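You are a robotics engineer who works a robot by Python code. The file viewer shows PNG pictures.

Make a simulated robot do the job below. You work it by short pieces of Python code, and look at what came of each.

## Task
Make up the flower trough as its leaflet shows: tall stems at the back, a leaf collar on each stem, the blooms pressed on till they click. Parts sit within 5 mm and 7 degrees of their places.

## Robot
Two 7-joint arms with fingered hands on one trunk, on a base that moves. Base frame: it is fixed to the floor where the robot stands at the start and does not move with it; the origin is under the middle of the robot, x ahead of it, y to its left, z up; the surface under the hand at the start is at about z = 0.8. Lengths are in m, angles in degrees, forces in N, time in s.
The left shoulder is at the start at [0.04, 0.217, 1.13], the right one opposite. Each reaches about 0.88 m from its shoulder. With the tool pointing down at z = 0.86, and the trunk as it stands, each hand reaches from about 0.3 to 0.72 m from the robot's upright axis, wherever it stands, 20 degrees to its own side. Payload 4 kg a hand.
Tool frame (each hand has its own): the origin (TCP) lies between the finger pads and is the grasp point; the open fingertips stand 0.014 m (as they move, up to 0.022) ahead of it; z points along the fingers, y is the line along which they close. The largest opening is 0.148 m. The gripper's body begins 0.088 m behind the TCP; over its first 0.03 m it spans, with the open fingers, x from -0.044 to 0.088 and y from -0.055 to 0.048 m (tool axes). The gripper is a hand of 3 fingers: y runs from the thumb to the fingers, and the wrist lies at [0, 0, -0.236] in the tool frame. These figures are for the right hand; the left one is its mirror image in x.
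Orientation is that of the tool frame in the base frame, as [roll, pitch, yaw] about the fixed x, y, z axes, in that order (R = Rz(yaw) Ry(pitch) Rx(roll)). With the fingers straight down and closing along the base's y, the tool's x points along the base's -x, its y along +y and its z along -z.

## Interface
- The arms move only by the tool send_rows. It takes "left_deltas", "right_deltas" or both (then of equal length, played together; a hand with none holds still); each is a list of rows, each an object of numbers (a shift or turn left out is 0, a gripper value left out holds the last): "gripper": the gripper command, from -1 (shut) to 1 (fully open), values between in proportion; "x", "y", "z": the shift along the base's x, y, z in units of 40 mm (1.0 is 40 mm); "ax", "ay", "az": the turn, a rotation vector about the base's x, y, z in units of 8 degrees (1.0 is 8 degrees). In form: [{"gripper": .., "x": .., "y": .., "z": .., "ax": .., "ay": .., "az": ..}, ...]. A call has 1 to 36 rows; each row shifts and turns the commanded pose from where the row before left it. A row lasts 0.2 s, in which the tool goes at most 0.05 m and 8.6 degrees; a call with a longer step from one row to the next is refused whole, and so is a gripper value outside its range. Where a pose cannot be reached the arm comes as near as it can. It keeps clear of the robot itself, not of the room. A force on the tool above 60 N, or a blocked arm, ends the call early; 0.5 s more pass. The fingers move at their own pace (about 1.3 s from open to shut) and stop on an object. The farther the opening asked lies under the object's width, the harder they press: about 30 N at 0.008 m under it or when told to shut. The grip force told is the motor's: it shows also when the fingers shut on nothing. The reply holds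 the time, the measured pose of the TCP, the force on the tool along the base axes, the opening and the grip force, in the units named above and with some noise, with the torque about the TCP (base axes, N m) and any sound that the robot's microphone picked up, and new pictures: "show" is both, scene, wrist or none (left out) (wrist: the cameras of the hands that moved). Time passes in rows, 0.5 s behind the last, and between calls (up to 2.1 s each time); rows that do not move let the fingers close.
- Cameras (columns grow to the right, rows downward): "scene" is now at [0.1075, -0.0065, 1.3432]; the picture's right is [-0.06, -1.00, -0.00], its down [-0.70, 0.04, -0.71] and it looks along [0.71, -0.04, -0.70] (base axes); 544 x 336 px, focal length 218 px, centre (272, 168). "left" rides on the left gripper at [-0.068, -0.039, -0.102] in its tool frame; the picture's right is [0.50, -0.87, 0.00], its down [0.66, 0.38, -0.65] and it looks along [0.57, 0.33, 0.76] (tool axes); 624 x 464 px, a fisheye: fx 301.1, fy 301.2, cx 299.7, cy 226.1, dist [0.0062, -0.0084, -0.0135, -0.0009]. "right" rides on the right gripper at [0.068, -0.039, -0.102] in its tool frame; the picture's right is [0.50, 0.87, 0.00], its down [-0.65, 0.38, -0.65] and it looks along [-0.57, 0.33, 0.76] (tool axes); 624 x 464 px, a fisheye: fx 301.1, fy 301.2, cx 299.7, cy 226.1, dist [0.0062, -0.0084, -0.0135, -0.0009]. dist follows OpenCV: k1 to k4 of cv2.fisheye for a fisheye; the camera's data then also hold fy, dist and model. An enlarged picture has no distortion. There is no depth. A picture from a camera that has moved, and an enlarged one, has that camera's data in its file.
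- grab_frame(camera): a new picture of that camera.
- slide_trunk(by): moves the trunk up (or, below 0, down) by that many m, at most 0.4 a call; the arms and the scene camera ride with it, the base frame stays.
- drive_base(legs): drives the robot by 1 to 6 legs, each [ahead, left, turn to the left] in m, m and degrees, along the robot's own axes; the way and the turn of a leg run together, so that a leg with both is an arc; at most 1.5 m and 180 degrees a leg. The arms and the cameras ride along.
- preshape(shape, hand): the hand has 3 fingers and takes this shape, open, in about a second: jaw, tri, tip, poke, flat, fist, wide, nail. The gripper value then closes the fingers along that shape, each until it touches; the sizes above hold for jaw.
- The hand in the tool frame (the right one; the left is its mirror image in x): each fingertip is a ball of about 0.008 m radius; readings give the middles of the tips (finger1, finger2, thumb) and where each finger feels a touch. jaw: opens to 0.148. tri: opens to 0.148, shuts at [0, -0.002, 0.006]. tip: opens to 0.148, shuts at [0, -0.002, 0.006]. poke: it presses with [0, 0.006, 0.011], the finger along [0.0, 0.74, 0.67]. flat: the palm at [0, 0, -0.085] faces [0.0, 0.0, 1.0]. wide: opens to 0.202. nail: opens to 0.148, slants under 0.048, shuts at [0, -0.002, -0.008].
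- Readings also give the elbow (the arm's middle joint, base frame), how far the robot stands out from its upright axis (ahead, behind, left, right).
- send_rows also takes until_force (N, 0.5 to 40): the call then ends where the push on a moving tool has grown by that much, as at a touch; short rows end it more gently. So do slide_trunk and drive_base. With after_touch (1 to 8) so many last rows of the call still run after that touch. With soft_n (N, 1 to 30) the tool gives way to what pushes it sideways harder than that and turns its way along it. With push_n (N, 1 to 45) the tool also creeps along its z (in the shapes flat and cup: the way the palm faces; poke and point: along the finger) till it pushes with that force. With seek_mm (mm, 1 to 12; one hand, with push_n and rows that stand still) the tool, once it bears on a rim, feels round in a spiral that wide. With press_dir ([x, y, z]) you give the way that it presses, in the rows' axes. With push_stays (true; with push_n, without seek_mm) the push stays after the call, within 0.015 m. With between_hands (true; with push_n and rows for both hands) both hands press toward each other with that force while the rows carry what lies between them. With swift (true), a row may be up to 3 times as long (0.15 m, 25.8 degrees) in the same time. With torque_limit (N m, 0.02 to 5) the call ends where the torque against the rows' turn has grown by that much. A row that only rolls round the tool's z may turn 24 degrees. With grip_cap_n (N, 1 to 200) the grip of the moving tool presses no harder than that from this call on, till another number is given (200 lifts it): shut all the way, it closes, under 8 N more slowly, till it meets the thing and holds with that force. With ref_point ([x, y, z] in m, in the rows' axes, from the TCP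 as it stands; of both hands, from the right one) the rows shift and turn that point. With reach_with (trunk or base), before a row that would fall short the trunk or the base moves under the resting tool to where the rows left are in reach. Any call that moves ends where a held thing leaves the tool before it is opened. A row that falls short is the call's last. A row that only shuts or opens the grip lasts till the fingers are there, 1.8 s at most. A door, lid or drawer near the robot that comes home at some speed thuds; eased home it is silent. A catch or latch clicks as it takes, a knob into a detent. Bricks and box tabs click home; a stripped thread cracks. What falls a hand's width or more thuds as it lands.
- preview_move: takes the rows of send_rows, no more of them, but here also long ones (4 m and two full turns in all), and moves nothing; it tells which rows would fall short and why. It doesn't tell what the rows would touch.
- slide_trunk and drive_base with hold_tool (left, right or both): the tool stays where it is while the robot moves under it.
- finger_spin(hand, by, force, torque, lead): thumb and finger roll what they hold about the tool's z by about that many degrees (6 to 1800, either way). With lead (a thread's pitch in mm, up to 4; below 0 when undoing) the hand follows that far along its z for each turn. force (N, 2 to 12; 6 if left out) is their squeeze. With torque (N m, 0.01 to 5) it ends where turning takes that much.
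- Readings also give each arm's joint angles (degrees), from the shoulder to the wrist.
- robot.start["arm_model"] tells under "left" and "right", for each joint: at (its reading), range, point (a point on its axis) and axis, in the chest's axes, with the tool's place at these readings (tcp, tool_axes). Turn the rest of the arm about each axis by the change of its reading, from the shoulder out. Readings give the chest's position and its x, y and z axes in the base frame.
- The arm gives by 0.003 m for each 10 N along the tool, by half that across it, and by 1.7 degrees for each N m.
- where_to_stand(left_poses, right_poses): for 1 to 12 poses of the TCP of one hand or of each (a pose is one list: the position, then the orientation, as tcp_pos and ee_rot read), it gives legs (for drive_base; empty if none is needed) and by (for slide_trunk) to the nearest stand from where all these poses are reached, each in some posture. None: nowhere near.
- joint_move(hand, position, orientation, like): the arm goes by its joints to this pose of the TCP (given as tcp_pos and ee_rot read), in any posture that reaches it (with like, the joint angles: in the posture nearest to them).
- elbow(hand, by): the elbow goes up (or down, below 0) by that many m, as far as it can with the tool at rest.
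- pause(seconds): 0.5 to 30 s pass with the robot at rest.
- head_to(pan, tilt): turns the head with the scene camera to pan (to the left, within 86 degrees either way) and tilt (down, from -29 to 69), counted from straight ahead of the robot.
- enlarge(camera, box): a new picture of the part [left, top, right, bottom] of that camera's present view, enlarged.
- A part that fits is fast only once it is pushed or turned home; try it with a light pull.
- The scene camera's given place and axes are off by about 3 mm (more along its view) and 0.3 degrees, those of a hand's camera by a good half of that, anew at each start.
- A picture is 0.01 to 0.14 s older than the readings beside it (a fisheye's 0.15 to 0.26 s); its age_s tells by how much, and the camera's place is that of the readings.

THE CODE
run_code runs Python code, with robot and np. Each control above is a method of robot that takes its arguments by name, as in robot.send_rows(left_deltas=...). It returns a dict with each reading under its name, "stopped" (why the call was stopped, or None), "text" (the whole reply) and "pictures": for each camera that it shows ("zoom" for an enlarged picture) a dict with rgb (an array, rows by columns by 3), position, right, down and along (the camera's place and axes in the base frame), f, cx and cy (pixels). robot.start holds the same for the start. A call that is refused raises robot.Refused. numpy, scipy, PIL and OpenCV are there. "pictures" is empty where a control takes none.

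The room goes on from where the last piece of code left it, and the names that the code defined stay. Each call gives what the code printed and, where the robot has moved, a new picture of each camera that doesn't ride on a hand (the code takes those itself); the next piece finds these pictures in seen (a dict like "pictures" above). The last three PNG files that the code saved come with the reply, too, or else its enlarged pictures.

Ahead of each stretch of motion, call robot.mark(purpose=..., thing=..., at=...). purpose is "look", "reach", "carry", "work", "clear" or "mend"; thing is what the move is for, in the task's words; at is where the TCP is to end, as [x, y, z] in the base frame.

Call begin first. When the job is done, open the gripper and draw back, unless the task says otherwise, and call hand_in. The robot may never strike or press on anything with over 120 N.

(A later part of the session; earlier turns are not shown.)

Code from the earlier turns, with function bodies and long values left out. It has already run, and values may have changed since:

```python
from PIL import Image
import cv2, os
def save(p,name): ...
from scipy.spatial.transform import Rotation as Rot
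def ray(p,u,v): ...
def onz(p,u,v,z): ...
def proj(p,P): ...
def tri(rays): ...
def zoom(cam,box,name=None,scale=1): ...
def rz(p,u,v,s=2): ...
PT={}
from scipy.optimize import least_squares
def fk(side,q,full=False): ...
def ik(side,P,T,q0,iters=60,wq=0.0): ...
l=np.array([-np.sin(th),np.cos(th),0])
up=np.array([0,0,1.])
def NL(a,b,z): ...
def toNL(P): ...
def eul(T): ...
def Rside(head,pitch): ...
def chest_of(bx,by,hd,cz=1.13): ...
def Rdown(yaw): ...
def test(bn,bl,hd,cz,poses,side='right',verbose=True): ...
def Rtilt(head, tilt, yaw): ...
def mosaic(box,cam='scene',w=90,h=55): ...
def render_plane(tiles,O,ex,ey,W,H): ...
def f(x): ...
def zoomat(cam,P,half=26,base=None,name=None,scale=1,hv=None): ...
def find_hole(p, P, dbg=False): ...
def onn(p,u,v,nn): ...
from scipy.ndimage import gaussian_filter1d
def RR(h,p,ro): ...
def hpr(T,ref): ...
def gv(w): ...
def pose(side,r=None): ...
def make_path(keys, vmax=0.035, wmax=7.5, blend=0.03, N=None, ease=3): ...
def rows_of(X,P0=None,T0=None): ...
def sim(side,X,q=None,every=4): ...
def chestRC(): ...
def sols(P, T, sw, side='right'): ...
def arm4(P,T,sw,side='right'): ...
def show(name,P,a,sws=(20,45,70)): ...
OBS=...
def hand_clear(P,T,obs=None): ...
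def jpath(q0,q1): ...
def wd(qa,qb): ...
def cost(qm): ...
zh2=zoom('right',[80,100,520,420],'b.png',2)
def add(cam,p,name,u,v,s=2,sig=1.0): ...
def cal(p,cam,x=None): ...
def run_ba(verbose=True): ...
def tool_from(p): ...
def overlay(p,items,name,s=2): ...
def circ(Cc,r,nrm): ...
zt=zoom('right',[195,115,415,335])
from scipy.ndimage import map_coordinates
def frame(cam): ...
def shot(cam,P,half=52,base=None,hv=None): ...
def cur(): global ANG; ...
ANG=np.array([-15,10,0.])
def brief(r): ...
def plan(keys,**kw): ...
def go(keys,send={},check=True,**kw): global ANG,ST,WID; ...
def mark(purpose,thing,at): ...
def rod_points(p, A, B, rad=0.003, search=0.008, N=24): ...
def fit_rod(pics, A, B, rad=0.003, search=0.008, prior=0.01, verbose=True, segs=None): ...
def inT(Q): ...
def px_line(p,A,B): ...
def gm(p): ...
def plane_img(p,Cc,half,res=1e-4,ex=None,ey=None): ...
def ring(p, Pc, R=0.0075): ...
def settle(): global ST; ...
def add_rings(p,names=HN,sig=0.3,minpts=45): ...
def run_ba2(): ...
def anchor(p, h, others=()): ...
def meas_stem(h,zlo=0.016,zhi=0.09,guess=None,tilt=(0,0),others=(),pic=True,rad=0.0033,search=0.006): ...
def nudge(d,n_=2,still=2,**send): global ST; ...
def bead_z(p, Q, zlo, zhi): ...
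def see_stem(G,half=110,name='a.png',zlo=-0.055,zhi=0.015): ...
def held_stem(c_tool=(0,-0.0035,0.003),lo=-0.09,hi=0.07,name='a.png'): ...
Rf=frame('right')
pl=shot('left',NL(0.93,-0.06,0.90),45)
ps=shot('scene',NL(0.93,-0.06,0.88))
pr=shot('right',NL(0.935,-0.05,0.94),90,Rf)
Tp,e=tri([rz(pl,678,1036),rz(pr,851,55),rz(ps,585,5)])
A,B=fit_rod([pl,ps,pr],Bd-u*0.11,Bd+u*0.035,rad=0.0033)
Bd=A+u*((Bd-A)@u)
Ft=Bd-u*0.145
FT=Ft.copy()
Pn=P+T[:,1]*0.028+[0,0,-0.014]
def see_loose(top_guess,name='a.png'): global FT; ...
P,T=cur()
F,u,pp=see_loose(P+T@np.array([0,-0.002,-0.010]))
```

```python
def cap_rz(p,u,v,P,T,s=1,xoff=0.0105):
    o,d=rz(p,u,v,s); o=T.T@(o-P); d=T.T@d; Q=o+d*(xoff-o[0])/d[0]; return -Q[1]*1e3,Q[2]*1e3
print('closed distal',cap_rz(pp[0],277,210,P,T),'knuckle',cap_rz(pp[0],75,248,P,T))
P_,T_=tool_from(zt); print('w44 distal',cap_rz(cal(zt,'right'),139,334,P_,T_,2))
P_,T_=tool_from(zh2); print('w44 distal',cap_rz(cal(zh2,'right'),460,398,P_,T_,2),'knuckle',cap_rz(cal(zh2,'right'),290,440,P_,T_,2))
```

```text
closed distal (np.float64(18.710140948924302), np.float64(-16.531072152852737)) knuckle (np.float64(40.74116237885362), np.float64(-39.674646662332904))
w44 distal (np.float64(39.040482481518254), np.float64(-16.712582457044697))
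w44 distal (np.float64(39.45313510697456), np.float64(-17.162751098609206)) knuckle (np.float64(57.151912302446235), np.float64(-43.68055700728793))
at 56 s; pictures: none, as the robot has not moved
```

```python
def finger_pts(r):
    t=(r-5.5)/25
    return np.array([[r,4.3+1.7*min(1,t*4)],[18.7+20.6*t,-16.5+1.2*min(1,t*4)-1.7*t],[40.7+16.5*t,-39.7-4*t],[36,-90]])*1e-3
def caps(P,T,r):
    out=[]
    for ph in (30,150,270):
        e=np.array([np.cos(np.radians(ph)),np.sin(np.radians(ph)),0]); pts=[P+T@(e*a+np.array([0,0,b])) for a,b in finger_pts(r)]
        for i,R_ in enumerate((0.008,0.009,0.010)): out.append((pts[i],pts[i+1],R_,'%s%d'%({30:'f1_',150:'f2_',270:'th_'}[ph],i)))
    return out
def gaps(F,u,cs,L=0.2):
    g=[]
    for a,b,R_,nm in cs:
        Q=a+(b-a)*np.linspace(0,1,25)[:,None]; s=np.clip((Q-F)@u,0,L-0.002); d=np.linalg.norm(Q-F-s[:,None]*u,axis=1)-R_-np.where(s>L-0.012,0.002,0.0032)
        i=d.argmin(); g.append((d[i],nm,s[i]))
    return g
def rest(F,d,cs):
    for it in range(40):
        d0=d.copy()
        def f(x):
            u=np.r_[x,np.sqrt(1-x@x)]; g=np.array([k[0] for k in gaps(F,u,cs)])
            return np.r_[np.minimum(g,0)/1e-4,(x-d0-0.012*d0/np.linalg.norm(d0))*0.17/1e-3]
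        d=least_squares(f,d0,x_scale=1e-2,max_nfev=12).x
        if np.linalg.norm(d-d0)<2e-4: break
    return d
FT=F.copy(); P,T=cur()
def trap_pose(lam,pitch,ro,h=-21,along=0.173,w=0.016):
    hz=np.array([np.cos(np.radians(h)),np.sin(np.radians(h)),0]); lam=np.radians(lam)
    u=hz*np.sin(lam)+up*np.cos(lam); wv=hz*np.cos(lam)-up*np.sin(lam)
    return FT+u*along+wv*w-RR(h,pitch,ro)[:,2]*0.005
keys=[(trap_pose(11,32,-8,along=0.172,w=0.018),(-19,32,-8)),(trap_pose(8,55,-30),(-21,55,-30))]
X,rows=plan(keys,vmax=0.01,wmax=4,blend=0.02); d=u[:2].copy()
def report(P_,T_,r,d):
    cs=caps(P_,T_,r); d=rest(FT,d,cs); uu=np.r_[d,np.sqrt(1-d@d)]; g=gaps(FT,uu,cs)
    Cc=P_+T_[:,2]*0.005; s=(Cc-FT)@uu
    print(toNL(P_).round(3),'lean',np.degrees(np.arcsin(toNL(np.r_[d,0])[:2])).round(1),'C along %.0f off %.1f'%(s*1e3,1e3*np.linalg.norm(Cc-FT-s*uu)),[(nm,int(s*1e3)) for gg,nm,s in g if gg<5e-4],'clear s5/s3 %.3f'%min(k[0] for Q in (NL(.979,-.1135,.737),NL(.98,-.01,.737),NL(.978,-.165,.813)) for k in gaps(Q,up,cs)))
    return d
for x in X[::2].tolist()+[X[-1]]:
    x=np.array(x); d=report(x[:3],RR(*x[3:6]),5.5,d)
for r_ in (11,12.5,13.5,15,16.5,18):
    print(r_,end=' '); report(x[:3],RR(*x[3:6]),r_,d)
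sim('right',X); print(len(rows),robot.preview_move(right_deltas=rows)['text'])
```

```text
[ 0.98  -0.092  0.972] lean [16.2 -4.5] C along 175 off 20.5 [('f1_0', 186), ('th_0', 171)] clear s5/s3 0.019
[ 0.977 -0.09   0.973] lean [15.4 -3.6] C along 174 off 20.5 [('f1_0', 187), ('th_0', 171)] clear s5/s3 0.024
[ 0.973 -0.085  0.975] lean [13.9 -2.1] C along 173 off 19.8 [('f1_0', 187), ('th_0', 172)] clear s5/s3 0.031
[ 0.968 -0.08   0.976] lean [12.4 -0.6] C along 172 off 19.0 [('f1_1', 193), ('th_0', 173)] clear s5/s3 0.038
[ 0.963 -0.076  0.978] lean [11.   0.6] C along 172 off 18.5 [('f1_1', 196), ('th_0', 174)] clear s5/s3 0.042
[ 0.961 -0.075  0.979] lean [10.1  0.8] C along 172 off 18.1 [('f1_1', 198), ('th_0', 175)] clear s5/s3 0.045
[ 0.958 -0.075  0.981] lean [9.5 0.5] C along 172 off 17.0 [('f1_1', 198), ('f2_0', 171), ('th_0', 175)] clear s5/s3 0.046
[ 0.956 -0.075  0.982] lean [8.7 0.2] C along 173 off 16.6 [('f2_0', 173), ('th_0', 175)] clear s5/s3 0.048
[ 0.954 -0.075  0.983] lean [8. 0.] C along 173 off 16.3 [('f2_0', 175), ('th_0', 175)] clear s5/s3 0.050
[ 0.954 -0.075  0.983] lean [7.9 0. ] C along 173 off 16.3 [('f2_0', 176), ('th_0', 176)] clear s5/s3 0.050
11 [ 0.954 -0.075  0.983] lean [10.3  0. ] C along 173 off 9.2 [('f2_0', 169), ('th_0', 169)] clear s5/s3 0.046
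12.5 [ 0.954 -0.075  0.983] lean [11.2  0. ] C along 174 off 6.3 [('f1_0', 198), ('f1_1', 198), ('f2_0', 168), ('th_0', 168)] clear s5/s3 0.045
13.5 [ 0.954 -0.075  0.983] lean [11.5  0. ] C along 174 off 5.5 [('f1_0', 198), ('f1_1', 198)] clear s5/s3 0.045
15 [ 0.954 -0.075  0.983] lean [11.8  0. ] C along 174 off 4.4 [('f1_0', 198)] clear s5/s3 0.044
16.5 [ 0.954 -0.075  0.983] lean [12.2  0. ] C along 174 off 3.4 [('f1_0', 198)] clear s5/s3 0.044
18 [ 0.954 -0.075  0.983] lean [12.5  0. ] C along 174 off 2.3 [('f1_0', 198)] clear s5/s3 0.043
0 [ 0.98  -0.092  0.972] [ -9.  44.  31.  87.  22. -22. 122.] 0.0001 el [ 0.47 -0.15  0.97] wr [ 0.75 -0.11  1.  ]
4 [ 0.973 -0.085  0.975] [-12.  50.  29.  93.  32. -41. 127.] 0.0 el [ 0.48 -0.17  1.  ] wr [ 0.75 -0.1   1.05]
8 [ 0.963 -0.076  0.978] [-13.  61.  25.  96.  48. -60. 133.] 0.0 el [ 0.51 -0.2   1.06] wr [ 0.76 -0.08  1.1 ]
12 [ 0.958 -0.075  0.981] [-12.  73.  18.  92.  64. -67. 128.] 0.0 el [ 0.54 -0.21  1.13] wr [ 0.79 -0.08  1.14]
16 [ 0.954 -0.075  0.983] [  0.  82.   0.  86.  80. -71. 119.] 0.0001 el [ 0.57 -0.2   1.18] wr [ 0.82 -0.08  1.17]
17 [ 0.954 -0.075  0.983] [  3.  82.  -2.  85.  81. -73. 117.] 0.0002 el [ 0.57 -0.2   1.18] wr [ 0.82 -0.08  1.18]
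17 every row is in reach
right fingertips at the last pose, as now bent (base frame): [[0.868, -0.413, 0.985], [0.863, -0.415, 0.979], [0.865, -0.406, 0.98]]
at 56 s; pictures: scene
```

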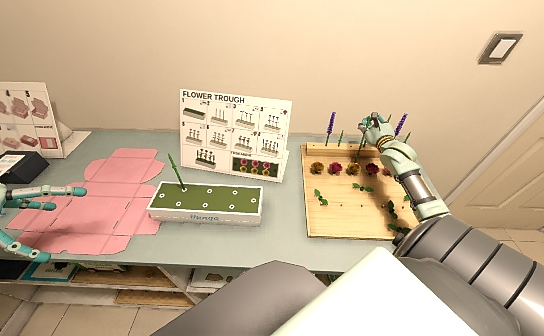

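```python
mark('mend','tall stem',keys[-1][0])
go(keys,vmax=0.01,wmax=4,blend=0.02); settle()
P,T=cur()
F,u,pp=see_loose(FT+np.r_[d,np.sqrt(1-d@d)]*0.2)
```

```text
rows 17 at [ 0.9556 -0.074   0.9844] err mm [1.8 1.3 1.2] ang [-20.8  55.2 -29.7]
t 59.8 stop None F [0.5, -0.1, 0.5] M [0.02, -0.03, 0.03] w 0.0008 grip 12.2 q [  1  84  -1  86  82 -71 118] el [ 0.57 -0.2   1.19]
    right_fingertips: [[0.0041, 0.002, 0.0028], [-0.0035, 0.0013, 0.0048], [0.0008, -0.0057, 0.0043]]
    left 10 res mm -0.01 +- 1.20 rad 3.35
    scene 5 res mm -0.04 +- 0.67 rad 3.20
    right 2 res mm 0.01 +- 0.03 rad 3.69
   foot [ 0.9143 -0.0722  0.81  ] u [ 0.1717 -0.0226  0.9849] lean 10.0 top in tool [  4.5   6.1 -22.3] u tool [ 0.5999  0.3679 -0.7105]
at 60 s; pictures: scene, a.png
```

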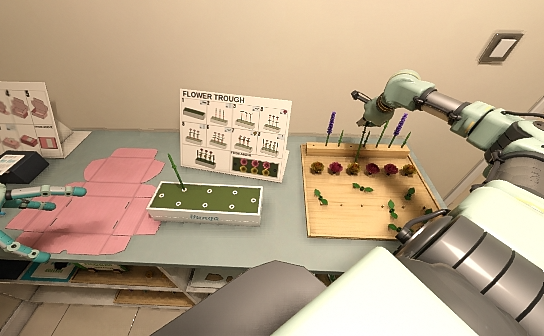

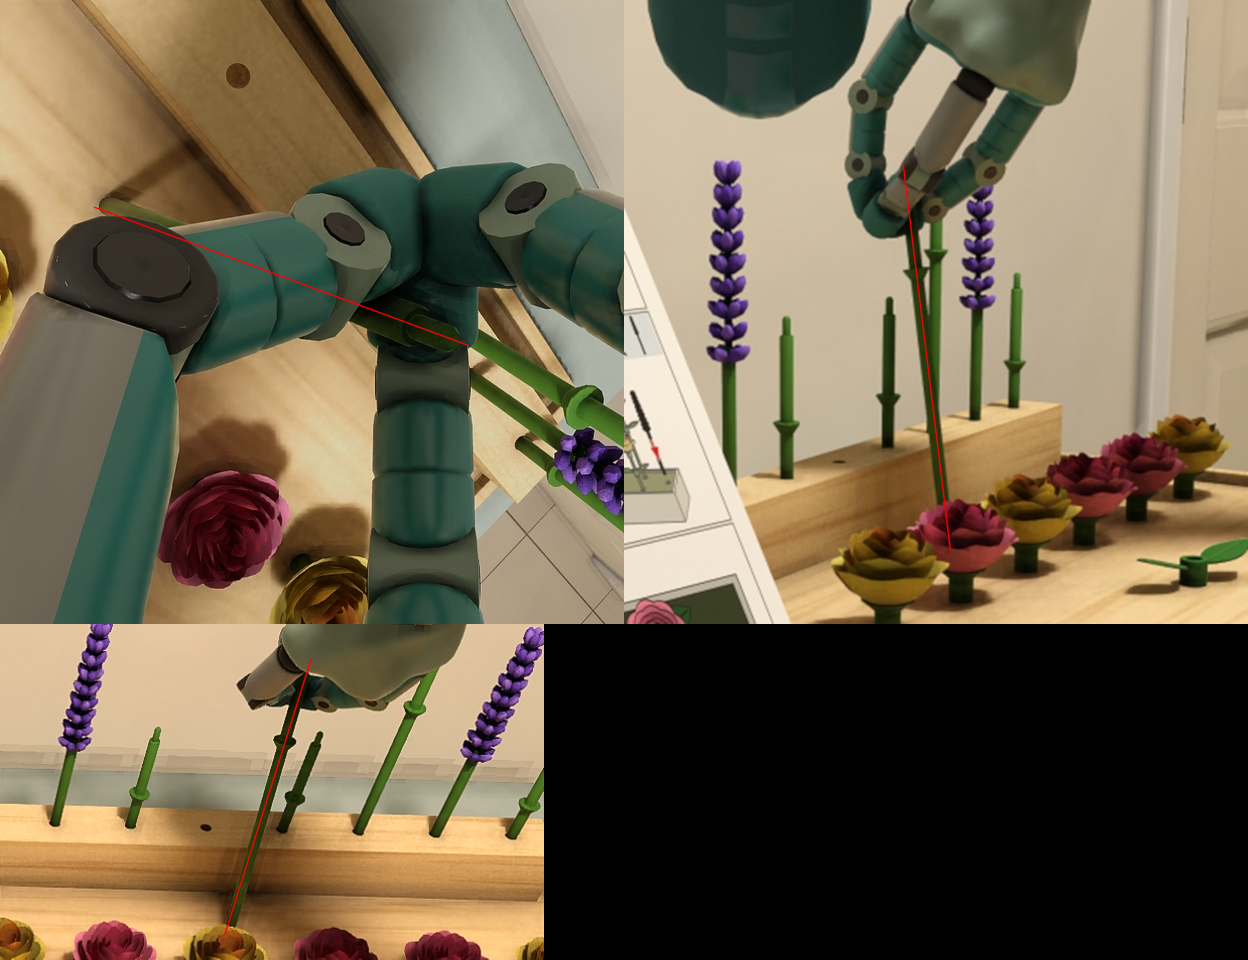

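```python
ST=robot.send_rows(right_deltas=[dict(gripper=gv(0.0105)),dict(),dict()]); brief(ST); WID=0.0105
P,T=cur()
pr=shot('right',P,60); pl=shot('left',P,30); ps=shot('scene',P+[0,0,-0.02])
Image.fromarray(np.hstack([pr['rgb'],pl['rgb'][::-1,::-1]]).astype(np.uint8)).save('a.png')
```

```text
t 61.6 stop None F [-0.5, -0.3, -0.6] M [0.01, 0.01, -0.02] w 0.0109 grip 0.0 q [  1  84  -1  86  82 -71 119] el [ 0.57 -0.2   1.19]
    right_mean force: [-0.04, -0.06, -0.08]
    right_fingertips: [[0.0114, 0.0066, 0.0062], [-0.0111, 0.0076, 0.0063], [-0.0006, -0.0127, 0.0065]]
at 62 s; pictures: scene, a.png
```

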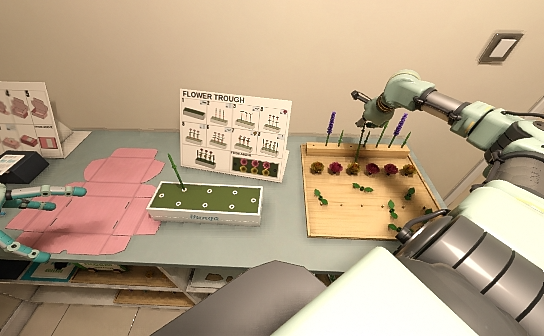

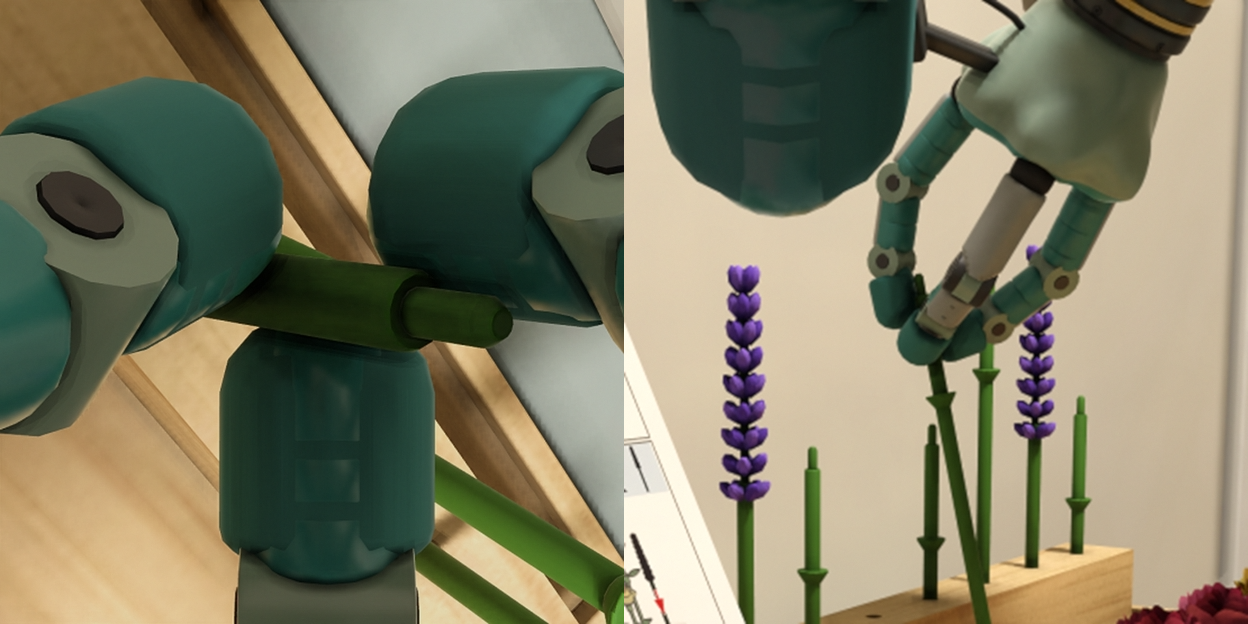

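```python
def rl(p,u,v): return ray(p,623-(u-624),623-v)
Tp,e=tri([ray(pr,501,322),rl(pl,920,277)]); print(inT(Tp)*1e3,e)
Bd,e=tri([rl(pl,941,397),ray(pr,-100,262)]) if False else (None,None)
# bead: along the left ray at 145 mm from the foot
o,d_=rl(pl,941,397); u=(Tp-FT)/np.linalg.norm(Tp-FT); Bd,e=tri([(o,d_),(FT,u)]); print('bead',np.linalg.norm(Bd-FT),e,'len',np.linalg.norm(Tp-FT),toNL(u))
ut=T.T@u; tp=inT(Tp); print('u tool',ut,'p_rel',np.degrees(np.arcsin(-ut[2])))
side=np.cross(ut,[0,0,1.]); side/=np.linalg.norm(side); wv=np.cross(side,ut)
for nm,tip in zip(('f1','f2','th'),ST['right_fingertips']):
    v=np.array(tip)-tp; print(nm,'below top %.1f side %.1f ahead %.1f dist %.1f'%(-v@ut*1e3,v@side*1e3,v@wv*1e3,1e3*np.hypot(v@side,v@wv)))
```

```text
[ 13.425    9.0319 -11.6685] [0.0008901085715658284, 0.0008901085715659962]
bead 0.14526376234120628 [8.24577195062775e-05, 8.245771950656628e-05] len 0.19869373322849165 [0.2296 0.0026 0.9733]
u tool [ 0.6478  0.3664 -0.6679] p_rel 41.902101229977
f1 below top 14.1 side 1.1 ahead 11.3 dist 11.4
f2 below top 28.4 side -10.8 ahead -1.4 dist 10.9
th below top 29.2 side 12.0 ahead -1.8 dist 12.1
at 62 s; pictures: none, as the robot has not moved
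```

```python
Pn=trap_pose(9,72,-30,along=0.171,w=0.0)
mark('mend','tall stem',Pn)
go([(Pn,(-21,72,-30))],vmax=0.01,wmax=4)
ST=robot.send_rows(right_deltas=[dict(gripper=-1),dict(),dict(),dict()],grip_cap_n=12); brief(ST); WID=0
P,T=cur()
pr=shot('right',P,60); pl=shot('left',P,30)
Image.fromarray(np.hstack([pr['rgb'],pl['rgb'][::-1,::-1]]).astype(np.uint8)).save('a.png')
```

```text
rows 7 at [ 0.9396 -0.0771  0.9843] err mm [-2.4 -1.8  0.6] ang [-21.5  71.8 -30.6]
t 63.4 stop None F [0.7, 0.1, 0.2] M [0.02, 0.02, -0.01] w 0.011 grip 0.1 q [  32   75  -15   73   97 -104  116] el [ 0.6  -0.16  1.16]
    right_fingertips: [[0.0114, 0.0066, 0.0062], [-0.0111, 0.0076, 0.0063], [-0.0006, -0.0127, 0.0065]]
t 65.5 stop None F [0.3, -0.2, 0.1] M [0.02, 0.02, 0.01] w 0.0051 grip 11.6 q [  32   75  -15   73   97 -104  116] el [ 0.6  -0.16  1.16]
    right_mean force: [0.07, 0.09, 0.13]
    right_fingertips: [[0.0083, 0.0045, 0.0049], [-0.0073, 0.0047, 0.005], [0.0007, -0.0075, 0.0052]]
    right_touch: [[0.0037, 0.0021, 0.0032], [-0.0026, 0.002, 0.0062], [0.0006, -0.0029, 0.0064]]
at 65 s; pictures: scene, a.png
```

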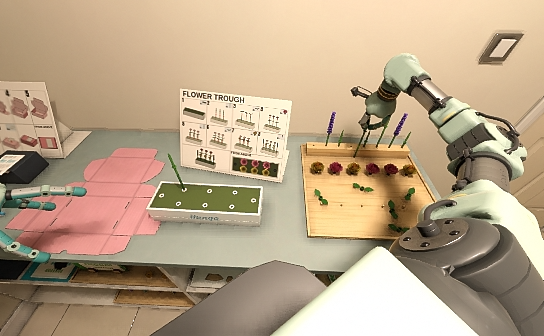

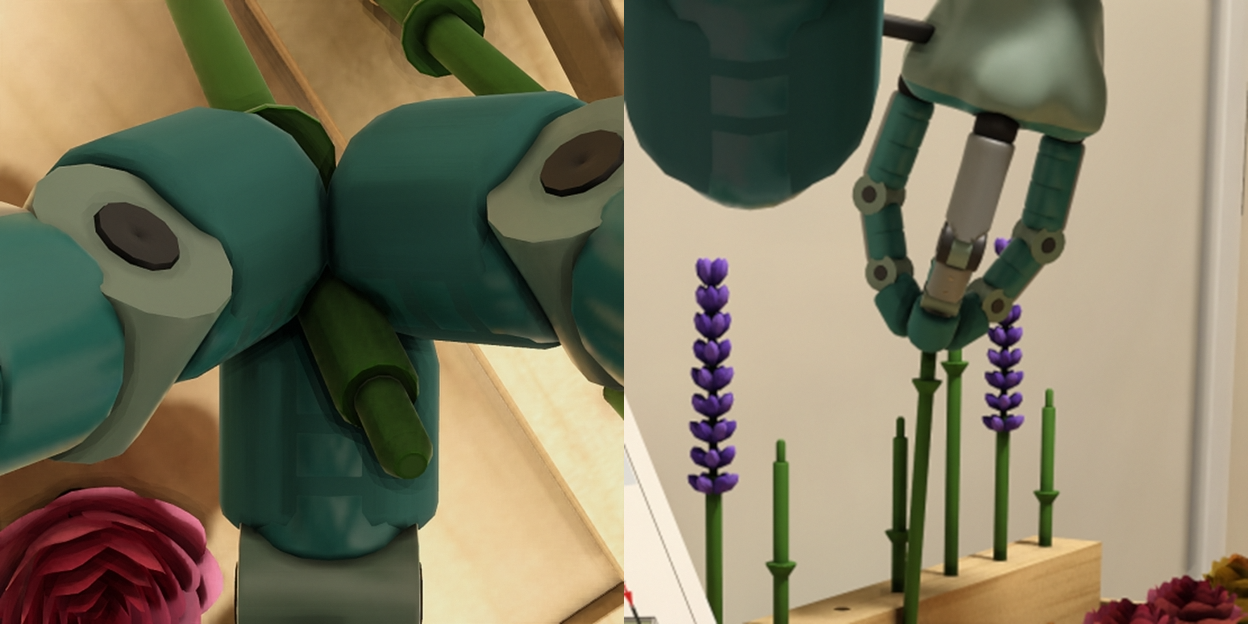

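```python
def jointcheck(keys,**kw):
    X,rows=plan(keys,**kw); print(len(rows),'leaflet clear',round(min(hand_clear(x[:3],RR(*x[3:6]),OBS[:352]) for x in X),3)); sim('right',X)
    print(robot.preview_move(right_deltas=rows[:36])['text'])
PH=PT['hB2']+[0,0,0.016+0.177]
keys=[(NL(0.925,-0.075,1.03),(-21,88,-35)),(NL(0.90,-0.05,1.085),(-10,90,-40)),(NL(0.76,0.16,1.09),(20,90,-75)),(PH+[0,0,0.02]-0.03*l,(40,90,-115)),(PH,(40,90,-120))]
jointcheck(keys,vmax=0.035,wmax=7,blend=0.04)
```

```text
26 leaflet clear 0.128
0 [ 0.939 -0.077  0.984] [  34.   73.  -16.   72.   96. -105.  115.] 0.0 el [ 0.6  -0.16  1.15] wr [ 0.87 -0.08  1.21]
4 [ 0.917 -0.067  1.047] [  65.   66.  -28.   54.  116. -147.  121.] 0.0002 el [ 0.65 -0.1   1.19] wr [ 0.91 -0.07  1.28]
8 [0.865 0.003 1.086] [  71.   71.  -42.   75.  144. -159.  127.] 0.0 el [ 0.64 -0.12  1.2 ] wr [0.86 0.   1.32]
12 [0.807 0.09  1.088] [  72.   69.  -46.   94.  155. -159.  123.] 0.0 el [ 0.65 -0.1   1.2 ] wr [0.81 0.09 1.32]
16 [0.755 0.186 1.089] [  76.   59.  -52.  103.  160. -161.  117.] 0.0 el [ 0.67 -0.05  1.2 ] wr [0.76 0.19 1.32]
20 [0.73  0.31  1.085] [  80.   42.  -57.   97.  157. -161.  101.] 0.0 el [0.69 0.06 1.2 ] wr [0.73 0.31 1.32]
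24 [0.706 0.436 1.077] [  81.   22.  -57.   81.  147. -161.   75.] 0.0 el [0.67 0.19 1.19] wr [0.71 0.44 1.31]
26 [0.705 0.466 1.061] [  79.   17.  -55.   75.  141. -161.   67.] 0.0 el [0.66 0.22 1.18] wr [0.7  0.47 1.3 ]
every row is in reach
right fingertips at the last pose, as now bent (base frame): [[0.819, 0.19, 1.056], [0.834, 0.186, 1.056], [0.823, 0.176, 1.056]]
at 65 s; pictures: scene
```

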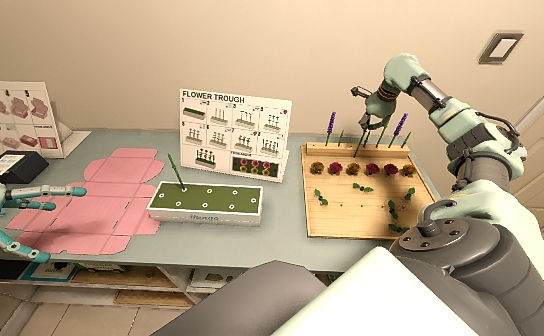

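```python
mark('carry','tall stem',PH)
keys[-1]=(PH+[0,0,0.004],(40,90,-120))
go(keys,vmax=0.035,wmax=7,blend=0.04,ease=4); settle(); brief(ST)
P,T=cur()
off,u,pp=meas_stem('hB2',0.024,0.10,search=0.02)
print(T.T@u)
```

```text
rows 27 at [0.7041 0.4679 1.0647] err mm [-0.6  1.8 -0.6] ang [  -1.9   90.2 -162.3]
t 71.4 stop None F [0.4, 0.3, -0.6] M [0.01, 0.04, 0.0] w 0.0045 grip 12.5 q [  86   21  -67   77  135 -140   53] el [0.67 0.2  1.22]
    right_fingertips: [[0.0081, 0.0048, 0.0049], [-0.0078, 0.0041, 0.0049], [0.0007, -0.0075, 0.0052]]
    right_touch: [[0.0035, 0.0024, 0.0044], [-0.0033, 0.0026, 0.0044], [-0.0002, -0.003, 0.0046]]
t 71.9 stop None F [-0.4, 1.1, 1.1] M [0.01, -0.03, -0.01] w 0.0045 grip 12.1 q [  86   21  -67   77  135 -140   53] el [0.67 0.2  1.22]
    right_mean force: [-0.19, -0.26, -0.36]
    right_fingertips: [[0.0081, 0.0048, 0.0049], [-0.0078, 0.0041, 0.0049], [0.0007, -0.0075, 0.0052]]
    right_touch: [[0.0029, 0.0026, 0.004], [-0.0038, 0.0019, 0.0052], [0.0004, -0.0028, 0.0048]]
   anchors [array([ 0.2 , -1.57, -0.02]), array([ 0.08,  0.24, -0.53])]
    right 13 res mm -0.00 +- 0.01 rad 3.47
    left 24 res mm -0.00 +- 0.16 rad 3.27
   tilt deg [-4.06  5.1 ] offset at hole mm [ 13.44 -16.2    0.  ]
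[ 0.0994  0.0626 -0.9931]
at 72 s; pictures: scene, a.png
```

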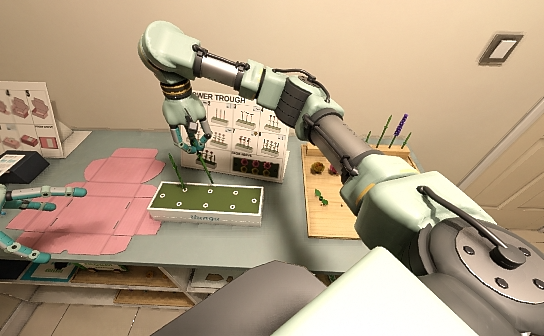

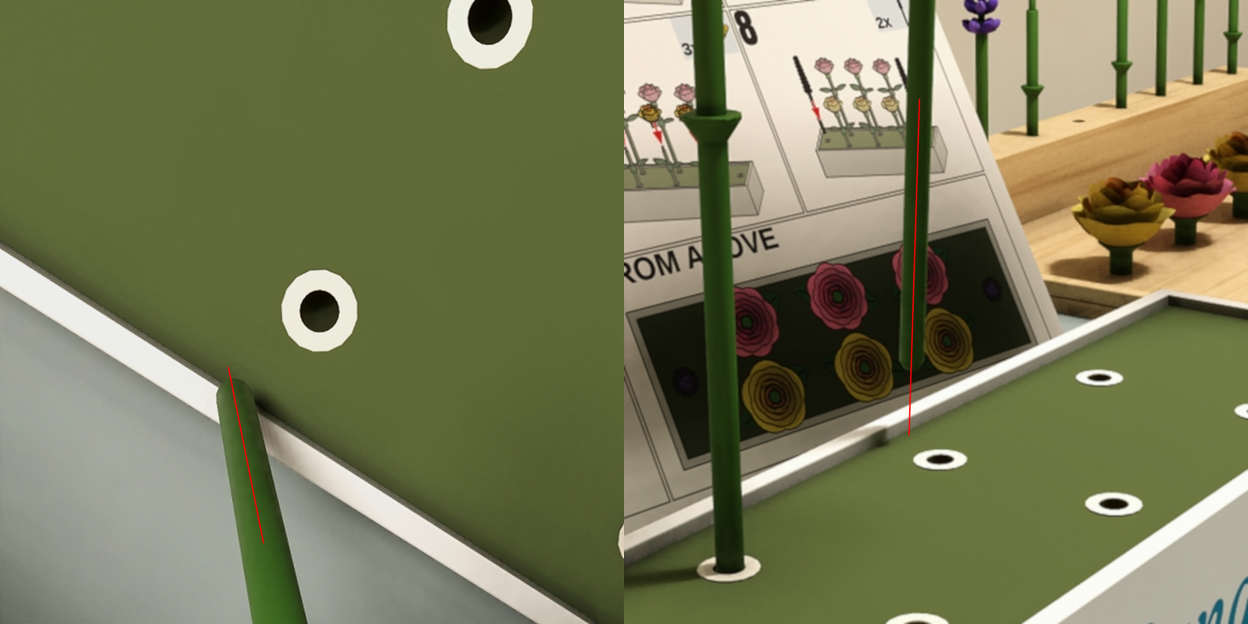

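```python
def goto(P1,T1,n_=4,still=3,**send):
    global ST
    P,T=cur(); w=np.degrees(Rot.from_matrix(T1@T.T).as_rotvec())/8; d=(P1-P)/0.04
    k=np.minimum(1,np.minimum(np.arange(1,n_+1),np.arange(n_,0,-1))/2.); k/=k.sum()
    rows=[dict(x=float(d[0]*a),y=float(d[1]*a),z=float(d[2]*a),ax=float(w[0]*a),ay=float(w[1]*a),az=float(w[2]*a)) for a in k]+[dict() for _ in range(still)]
    ST=robot.send_rows(right_deltas=rows,**send); P,T=cur(); print('at',toNL(P),'err mm',((P-P1)*1e3).round(1),'deg',np.degrees(Rot.from_matrix(T@T1.T).as_rotvec()).round(2)); brief(ST)
def plumb(u):
    a=np.cross(u,up); return Rot.from_rotvec(a/np.linalg.norm(a)*np.arccos(u[2])).as_matrix()
def foot_s(p,X0,u,smax=0.04):
    # distance along the axis from X0 to where the stem's green begins, seen from the side
    ss=np.arange(0,smax,0.0001); uv=np.array([proj(p,X0+u*s) for s in ss]); im=np.asarray(p['rgb']).astype(np.float32)+2
    pr=np.array([map_coordinates(im[...,k],[uv[:,1],uv[:,0]],order=1) for k in range(3)]); g=(pr[1]>1.4*pr[0])&(pr[1]>1.8*pr[2])
    bad=np.nonzero(~g)[0]; return ss[bad[-1]] if len(bad) else 0.
X0=PT['hB2']+off; o,d_=ray(pp[1],623-(911-624),623-366); Fq,e=tri([(o,d_),(X0,u)]); print('foot above',(Fq-X0)*1e3,e,foot_s(pp[1],X0,u))
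Rp=plumb(u); Pn=PT['hB2']+[0,0,0.006]+Rp@(P-Fq)
mark('carry','tall stem',Pn)
goto(Pn,Rp@T,5)
off,u,pp=meas_stem('hB2',0.012,0.10); print('foot',foot_s(pp[1],PT['hB2']+off,u))
```

```text
foot above [-1.5803  1.9271 21.6314] [3.88101386305524e-05, 3.881013863040744e-05] 0.020900000000000002
at [0.7066 0.4669 1.05  ] err mm [ 1.5 -0.   0.1] deg [-0.07  0.02  0.06]
t 74.4 stop None F [-0.4, -0.3, -0.2] M [0.03, -0.06, 0.0] w 0.0045 grip 11.9 q [  82   22  -63   75  134 -138   48] el [0.67 0.19 1.2 ]
    right_mean force: [0.04, -0.06, -0.01]
    right_fingertips: [[0.0085, 0.004, 0.0048], [-0.0078, 0.0041, 0.0049], [0.0007, -0.0075, 0.0052]]
    right_touch: [[0.0034, 0.0026, 0.0047], [-0.0026, 0.0014, 0.0041], [0.0, -0.0036, 0.0055]]
   anchors [array([-0.73, -2.85, -0.43]), array([ 0.05,  0.26, -0.6 ])]
    right 20 res mm 0.01 +- 0.25 rad 3.48
    left 24 res mm 0.01 +- 0.18 rad 3.31
   tilt deg [ 0.2  -0.73] offset at hole mm [0.44 0.19 0.  ]
foot 0.0085
at 74 s; pictures: scene, a.png
```

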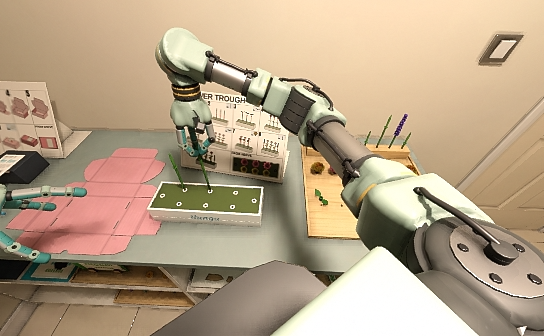

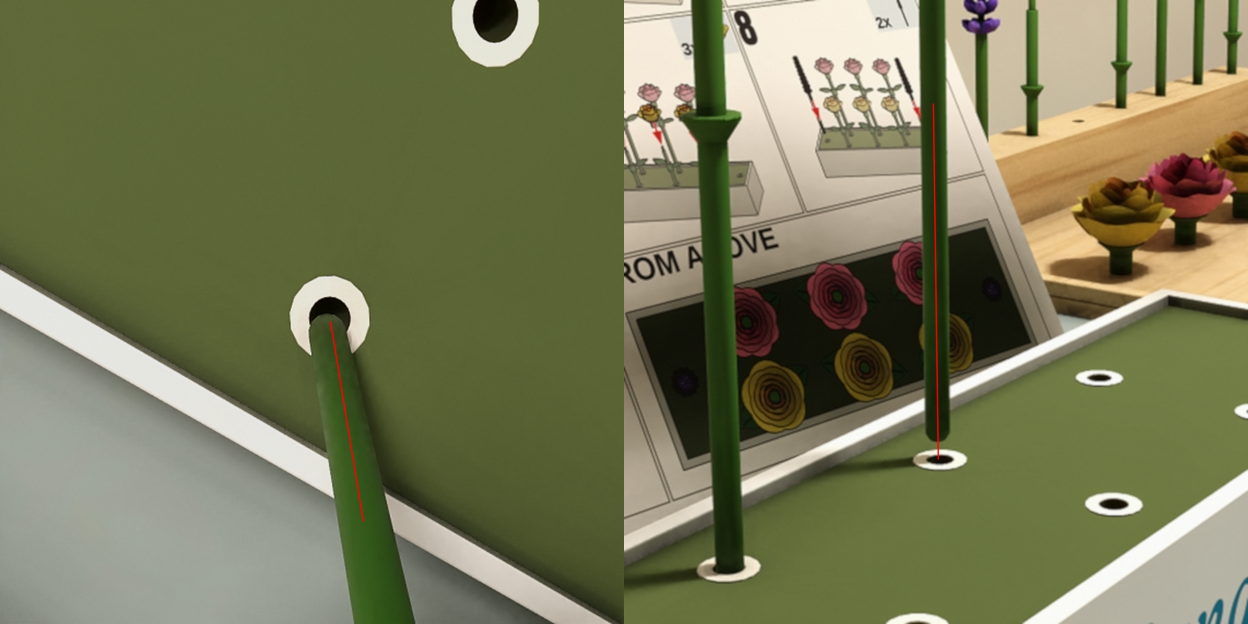

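```python
def sink(corr,depth,force=3.0,first=0.003,step=0.003,slow=0.012,fast=0.005):
    global ST
    rows=[dict(x=float(corr[0]/0.04),y=float(corr[1]/0.04),z=-first/0.04)]; z=first
    while z<depth-1e-6:
        s=min(step if z<slow else fast,depth-z); rows.append(dict(z=-s/0.04)); z+=s
    P0,_=cur(); ST=robot.send_rows(right_deltas=rows,until_force=force); P1,_=cur(); print('moved mm',((P1-P0)*1e3).round(2),'z',round(P1[2],4)); brief(ST); return P1-P0
P,T=cur(); mark('work','tall stem',P+[0,0,-0.043])
sink(-off,0.050,3.5)
off,u,pp=meas_stem('hB2',0.006,0.09); print('bead',bead_z(pp[1],PT['hB2'],0.96,0.995))
```

```text
moved mm [ 0.69 -2.03 -4.93] z 1.045
t 75.8 stop stopped in row 5 (right hand): the force on the tool changed by as much as was asked; the commanded pose now lies on the row's line, as far along as the tool got F [0.4, 0.1, 1.6] M [-0.02, 0.02, 0.01] w 0.0058 grip 12.2 q [  81   22  -63   75  133 -137   48] el [0.68 0.19 1.19]
    right_fingertips: [[0.0085, 0.004, 0.0048], [-0.0071, 0.0033, 0.0046], [0.0007, -0.0075, 0.0052]]
    right_touch: [[0.003, 0.0011, 0.0043], [-0.0035, 0.0026, 0.0058], [-0.0003, -0.0031, 0.0052]]
    stopped in row 5 (right hand): the force on the tool changed by as much as was asked; the commanded pose now lies on the row's line, as far along as the tool got
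   anchors [array([-1.7 , -1.57, -0.56]), array([2.16, 0.34, 0.55])]
    right 20 res mm 0.03 +- 0.33 rad 3.50
    left 24 res mm 0.01 +- 0.17 rad 3.31
   tilt deg [ 0.04 -0.54] offset at hole mm [ 0.26 -1.68  0.  ]
bead (np.float64(0.9755999999999982), np.float32(7.117199))
at 76 s; pictures: scene, a.png
```

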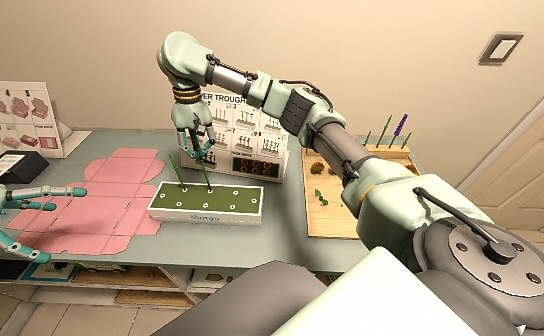

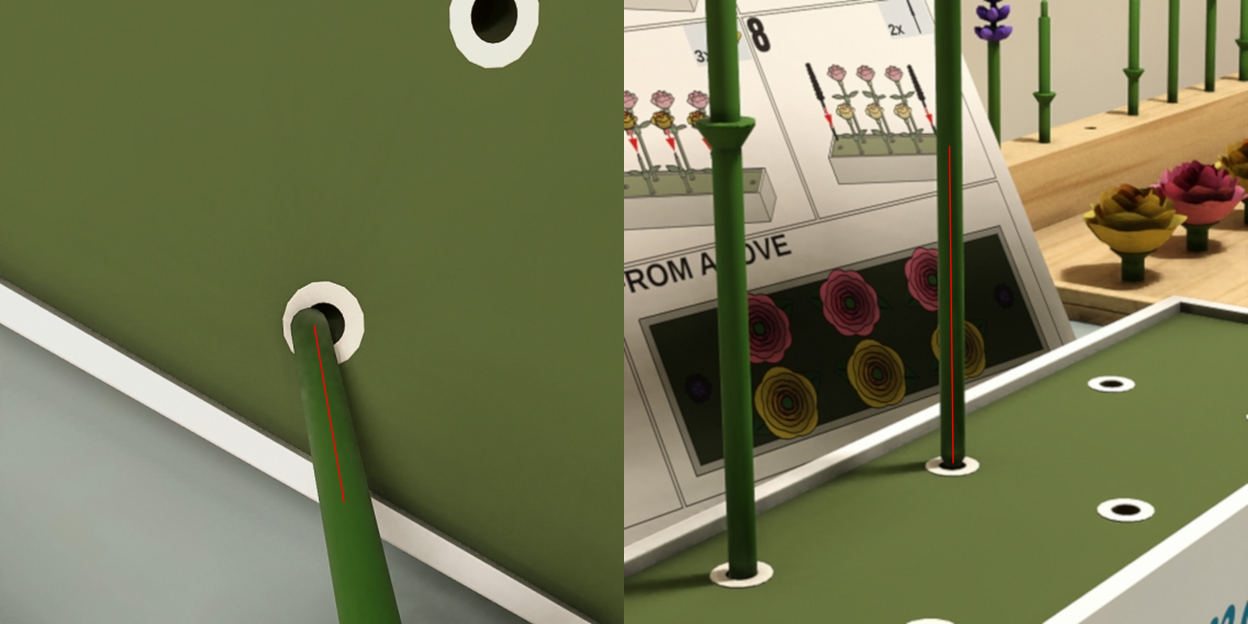

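```python
settle(); brief(ST)
off,u,pp=meas_stem('hB2',0.006,0.09)
X0=PT['hB2']+off
im=overlay(pp[0],[],None,2)
for uv,t,w,ppm in rod_points(pp[0],X0+u*0.006,X0+u*0.09,0.0033,0.004):
    for sg in (-1,1): cv2.circle(im,(int((uv[0]+.5)*2+sg*w*ppm*2),int((uv[1]+.5)*2)),1,(255,0,0),-1)
Image.fromarray(im[500:1200,450:950]).resize((1000,1400),Image.LANCZOS).save('b.png')
```

```text
t 76.4 stop None F [0.0, 0.1, 1.5] M [0.02, 0.03, 0.0] w 0.0058 grip 12.1 q [  81   22  -63   75  133 -137   48] el [0.68 0.19 1.19]
    right_mean force: [0.19, -0.11, 0.41]
    right_fingertips: [[0.0085, 0.004, 0.0048], [-0.0071, 0.0033, 0.0046], [0.0007, -0.0075, 0.0052]]
    right_touch: [[0.0032, 0.001, 0.0037], [-0.0028, 0.0025, 0.0056], [-0.0003, -0.0027, 0.0048]]
   anchors [array([-1.33, -1.92, -0.5 ]), array([-0.57,  0.13, -0.69])]
    right 20 res mm 0.00 +- 0.22 rad 3.47
    left 24 res mm 0.01 +- 0.20 rad 3.31
   tilt deg [ 0.06 -0.6 ] offset at hole mm [ 0.18 -1.54  0.  ]
at 76 s; pictures: scene, a.png, b.png
```

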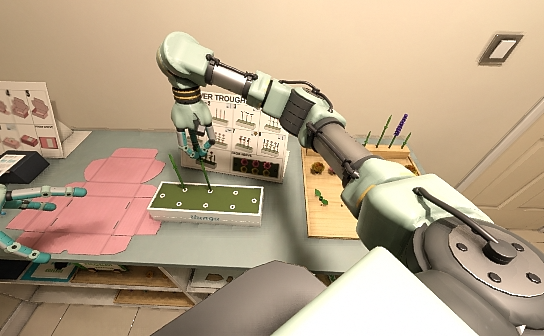

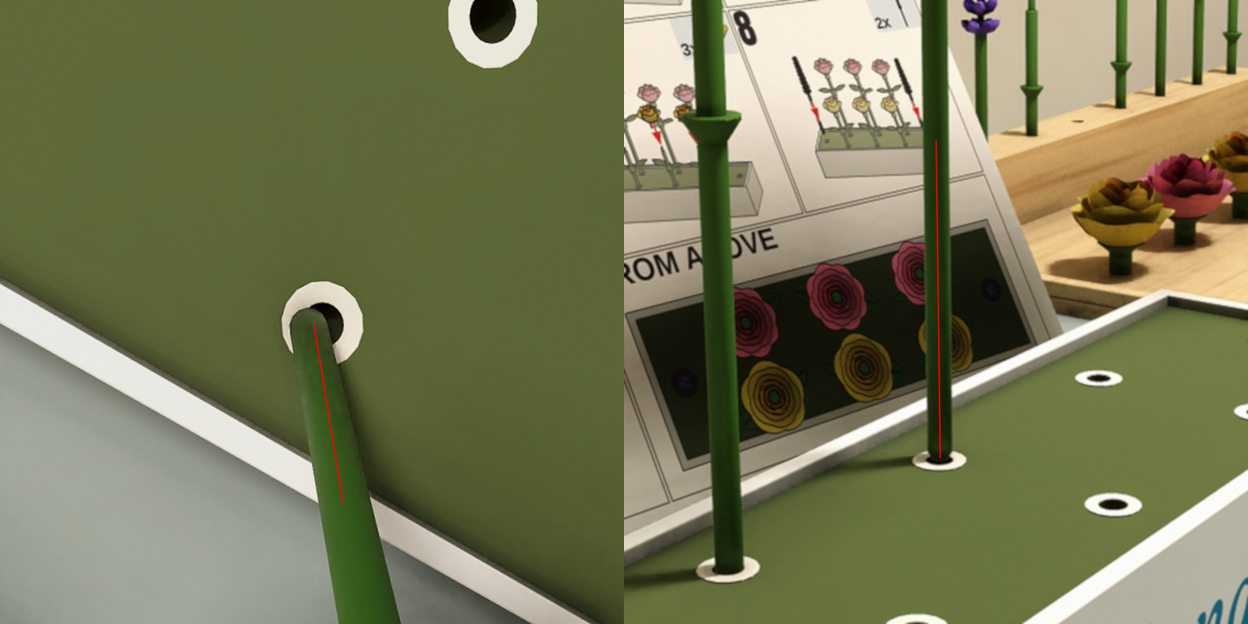

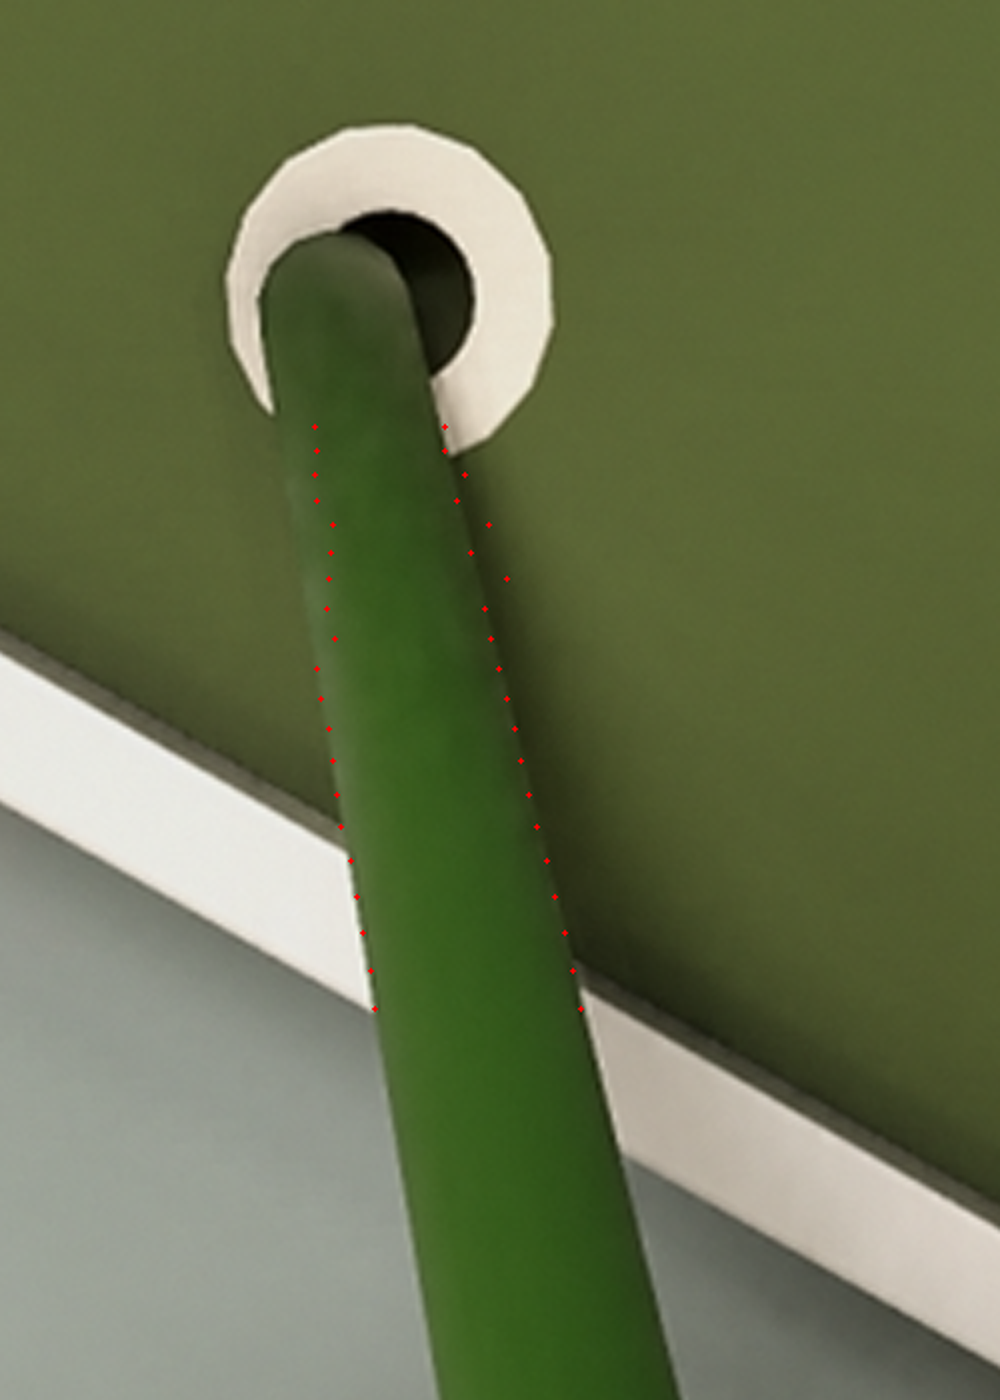

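```python
def rod_line(p,A,B,rad=0.0034,search=0.006,N=70):
    # joint fit of both outlines of a rod; returns two image points on its middle line, the radius and a score
    im=np.sqrt(np.asarray(p['rgb']).astype(np.float32)+4); H,W=im.shape[:2]
    ds=5e-5; s=np.arange(-search-0.005,search+0.005+ds/2,ds); ts=np.linspace(0,1,N)
    sd=np.cross((A+B)/2-p['position'],B-A); sd/=np.linalg.norm(sd)
    Q=A+ts[:,None,None]*(B-A)+s[None,:,None]*sd-p['position']; zc=Q@p['along']
    U=(p['cx']+p['f']*(Q@p['right'])/zc).astype(np.float32); V=(p['cy']+p['f']*(Q@p['down'])/zc).astype(np.float32)
    ins=(U>1)&(U<W-2)&(V>1)&(V<H-2); st=cv2.remap(im,U,V,cv2.INTER_CUBIC,borderMode=cv2.BORDER_REPLICATE)
    pps=np.hypot(U[N//2,1]-U[N//2,0],V[N//2,1]-V[N//2,0])
    g=np.linalg.norm(gaussian_filter1d(st,0.7/pps,axis=1,order=1),axis=2)/pps
    g=np.sqrt(g+0.05); g=(g-gaussian_filter1d(g,4/pps,axis=1))*ins
    c=st**2; green=((c[...,1]>1.28*c[...,0])&(c[...,1]>1.6*c[...,2])&ins).astype(float); cg=np.cumsum(green,1); i0=len(s)//2
    def score(a,b,r):
        cc=i0+(a[...,None]+(b-a)[...,None]*ts)/ds; k=r/ds; ar=np.arange(N)
        L=np.clip(np.round(cc-k).astype(int),0,len(s)-1); R=np.clip(np.round(cc+k).astype(int),0,len(s)-1)
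        fr=(cg[ar,R]-cg[ar,L])/(2*k); w=np.clip(fr/0.45,0,1)
        return ((g[ar,L]+g[ar,R]+0.05)*w).mean(-1),w.mean(-1)
    best=(-9,0,0,rad,0)
    for r in (rad-0.00015,rad+0.0001):
        a,b=np.meshgrid(np.arange(-search,search,2e-4),np.arange(-search,search,2e-4)); sc,w=score(a,b,r); i=np.unravel_index(sc.argmax(),sc.shape)
        if sc[i]>best[0]: best=(sc[i],a[i],b[i],r,w[i])
    a0,b0=best[1:3]
    for r in np.arange(rad-0.0004,rad+0.0004,5e-5):
        a,b=np.meshgrid(a0+np.arange(-5e-4,5e-4,5e-5),b0+np.arange(-5e-4,5e-4,5e-5)); sc,w=score(a,b,r); i=np.unravel_index(sc.argmax(),sc.shape)
        if sc[i]>best[0]: best=(sc[i],a[i],b[i],r,w[i])
    return A+best[1]*sd,B+best[2]*sd,best[3],best[0],best[4]
def fit_rod(pics,A,B,rad=0.0034,search=0.006,prior=0.02,verbose=True):
    A0=np.array(A,float);B0=np.array(B,float); u=(B0-A0)/np.linalg.norm(B0-A0); e1=np.cross(u,[0,1,0.01]); e1/=np.linalg.norm(e1); e2=np.cross(u,e1); A,B=A0,B0
    for it in range(2):
        L=[rod_line(p,A,B,rad,search if it==0 else 0.002) for p in pics]
        def f(x):
            a=A0+x[0]*e1+x[1]*e2; b=B0+x[2]*e1+x[3]*e2; r=[]
            for p,(a_,b_,r_,sc,w) in zip(pics,L):
                c=np.cross(a_-p['position'],b_-p['position']); c/=np.linalg.norm(c); wt=(w>0.15)*w/2e-4
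                r+=[(a-p['position'])@c*wt,(b-p['position'])@c*wt]
            return np.r_[r,x/prior]
        s=least_squares(f,np.zeros(4),x_scale=1e-3,loss='soft_l1'); x=s.x; A=A0+x[0]*e1+x[1]*e2; B=B0+x[2]*e1+x[3]*e2
    if verbose: print('   ',[(p['cam'],'r%.2f'%(k[2]*1e3),'sc%.2f'%k[3],'w%.2f'%k[4],(s.fun[2*i:2*i+2]*0.2).round(2).tolist()) for i,(p,k) in enumerate(zip(pics,L))])
    return A,B
off,u,pp=meas_stem('hB2',0.003,0.11,rad=0.0034)
nudge([-off[0],-off[1],0.0003],2,3)
off,u,pp=meas_stem('hB2',0.003,0.11,rad=0.0034)
```

```text
anchors [array([-1.33, -1.92, -0.5 ]), array([-0.57,  0.13, -0.69])]
    [('right', 'r3.50', 'sc1.26', 'w0.97', [-0.0, -0.0]), ('left', 'r3.35', 'sc1.43', 'w1.00', [-0.0, -0.0])]
   tilt deg [-0.01  0.25] offset at hole mm [ 0.24 -2.69  0.  ]
moved mm [-0.73  2.14 -0.47] z 1.0446
t 78.0 stop None F [-0.7, -0.3, -0.5] M [0.05, -0.02, -0.01] w 0.0059 grip 12.1 q [  81   22  -63   75  133 -137   48] el [0.67 0.19 1.19]
    right_mean force: [-0.28, -0.06, 0.13]
    right_fingertips: [[0.0085, 0.004, 0.0048], [-0.0089, 0.0047, 0.0049], [0.0002, -0.009, 0.0049]]
    right_touch: [[0.0037, 0.0011, 0.0042], [-0.0034, 0.002, 0.005], [0.0, -0.0023, 0.0055]]
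   anchors [array([ 0.17, -0.47,  0.  ]), array([-0.55,  0.11, -0.61])]
    [('right', 'r3.45', 'sc1.08', 'w0.97', [0.0, 0.0]), ('left', 'r3.35', 'sc1.42', 'w1.00', [0.0, 0.0])]
   tilt deg [ 0.4  -0.57] offset at hole mm [-0.47  3.09  0.  ]
at 78 s; pictures: scene, a.png
```

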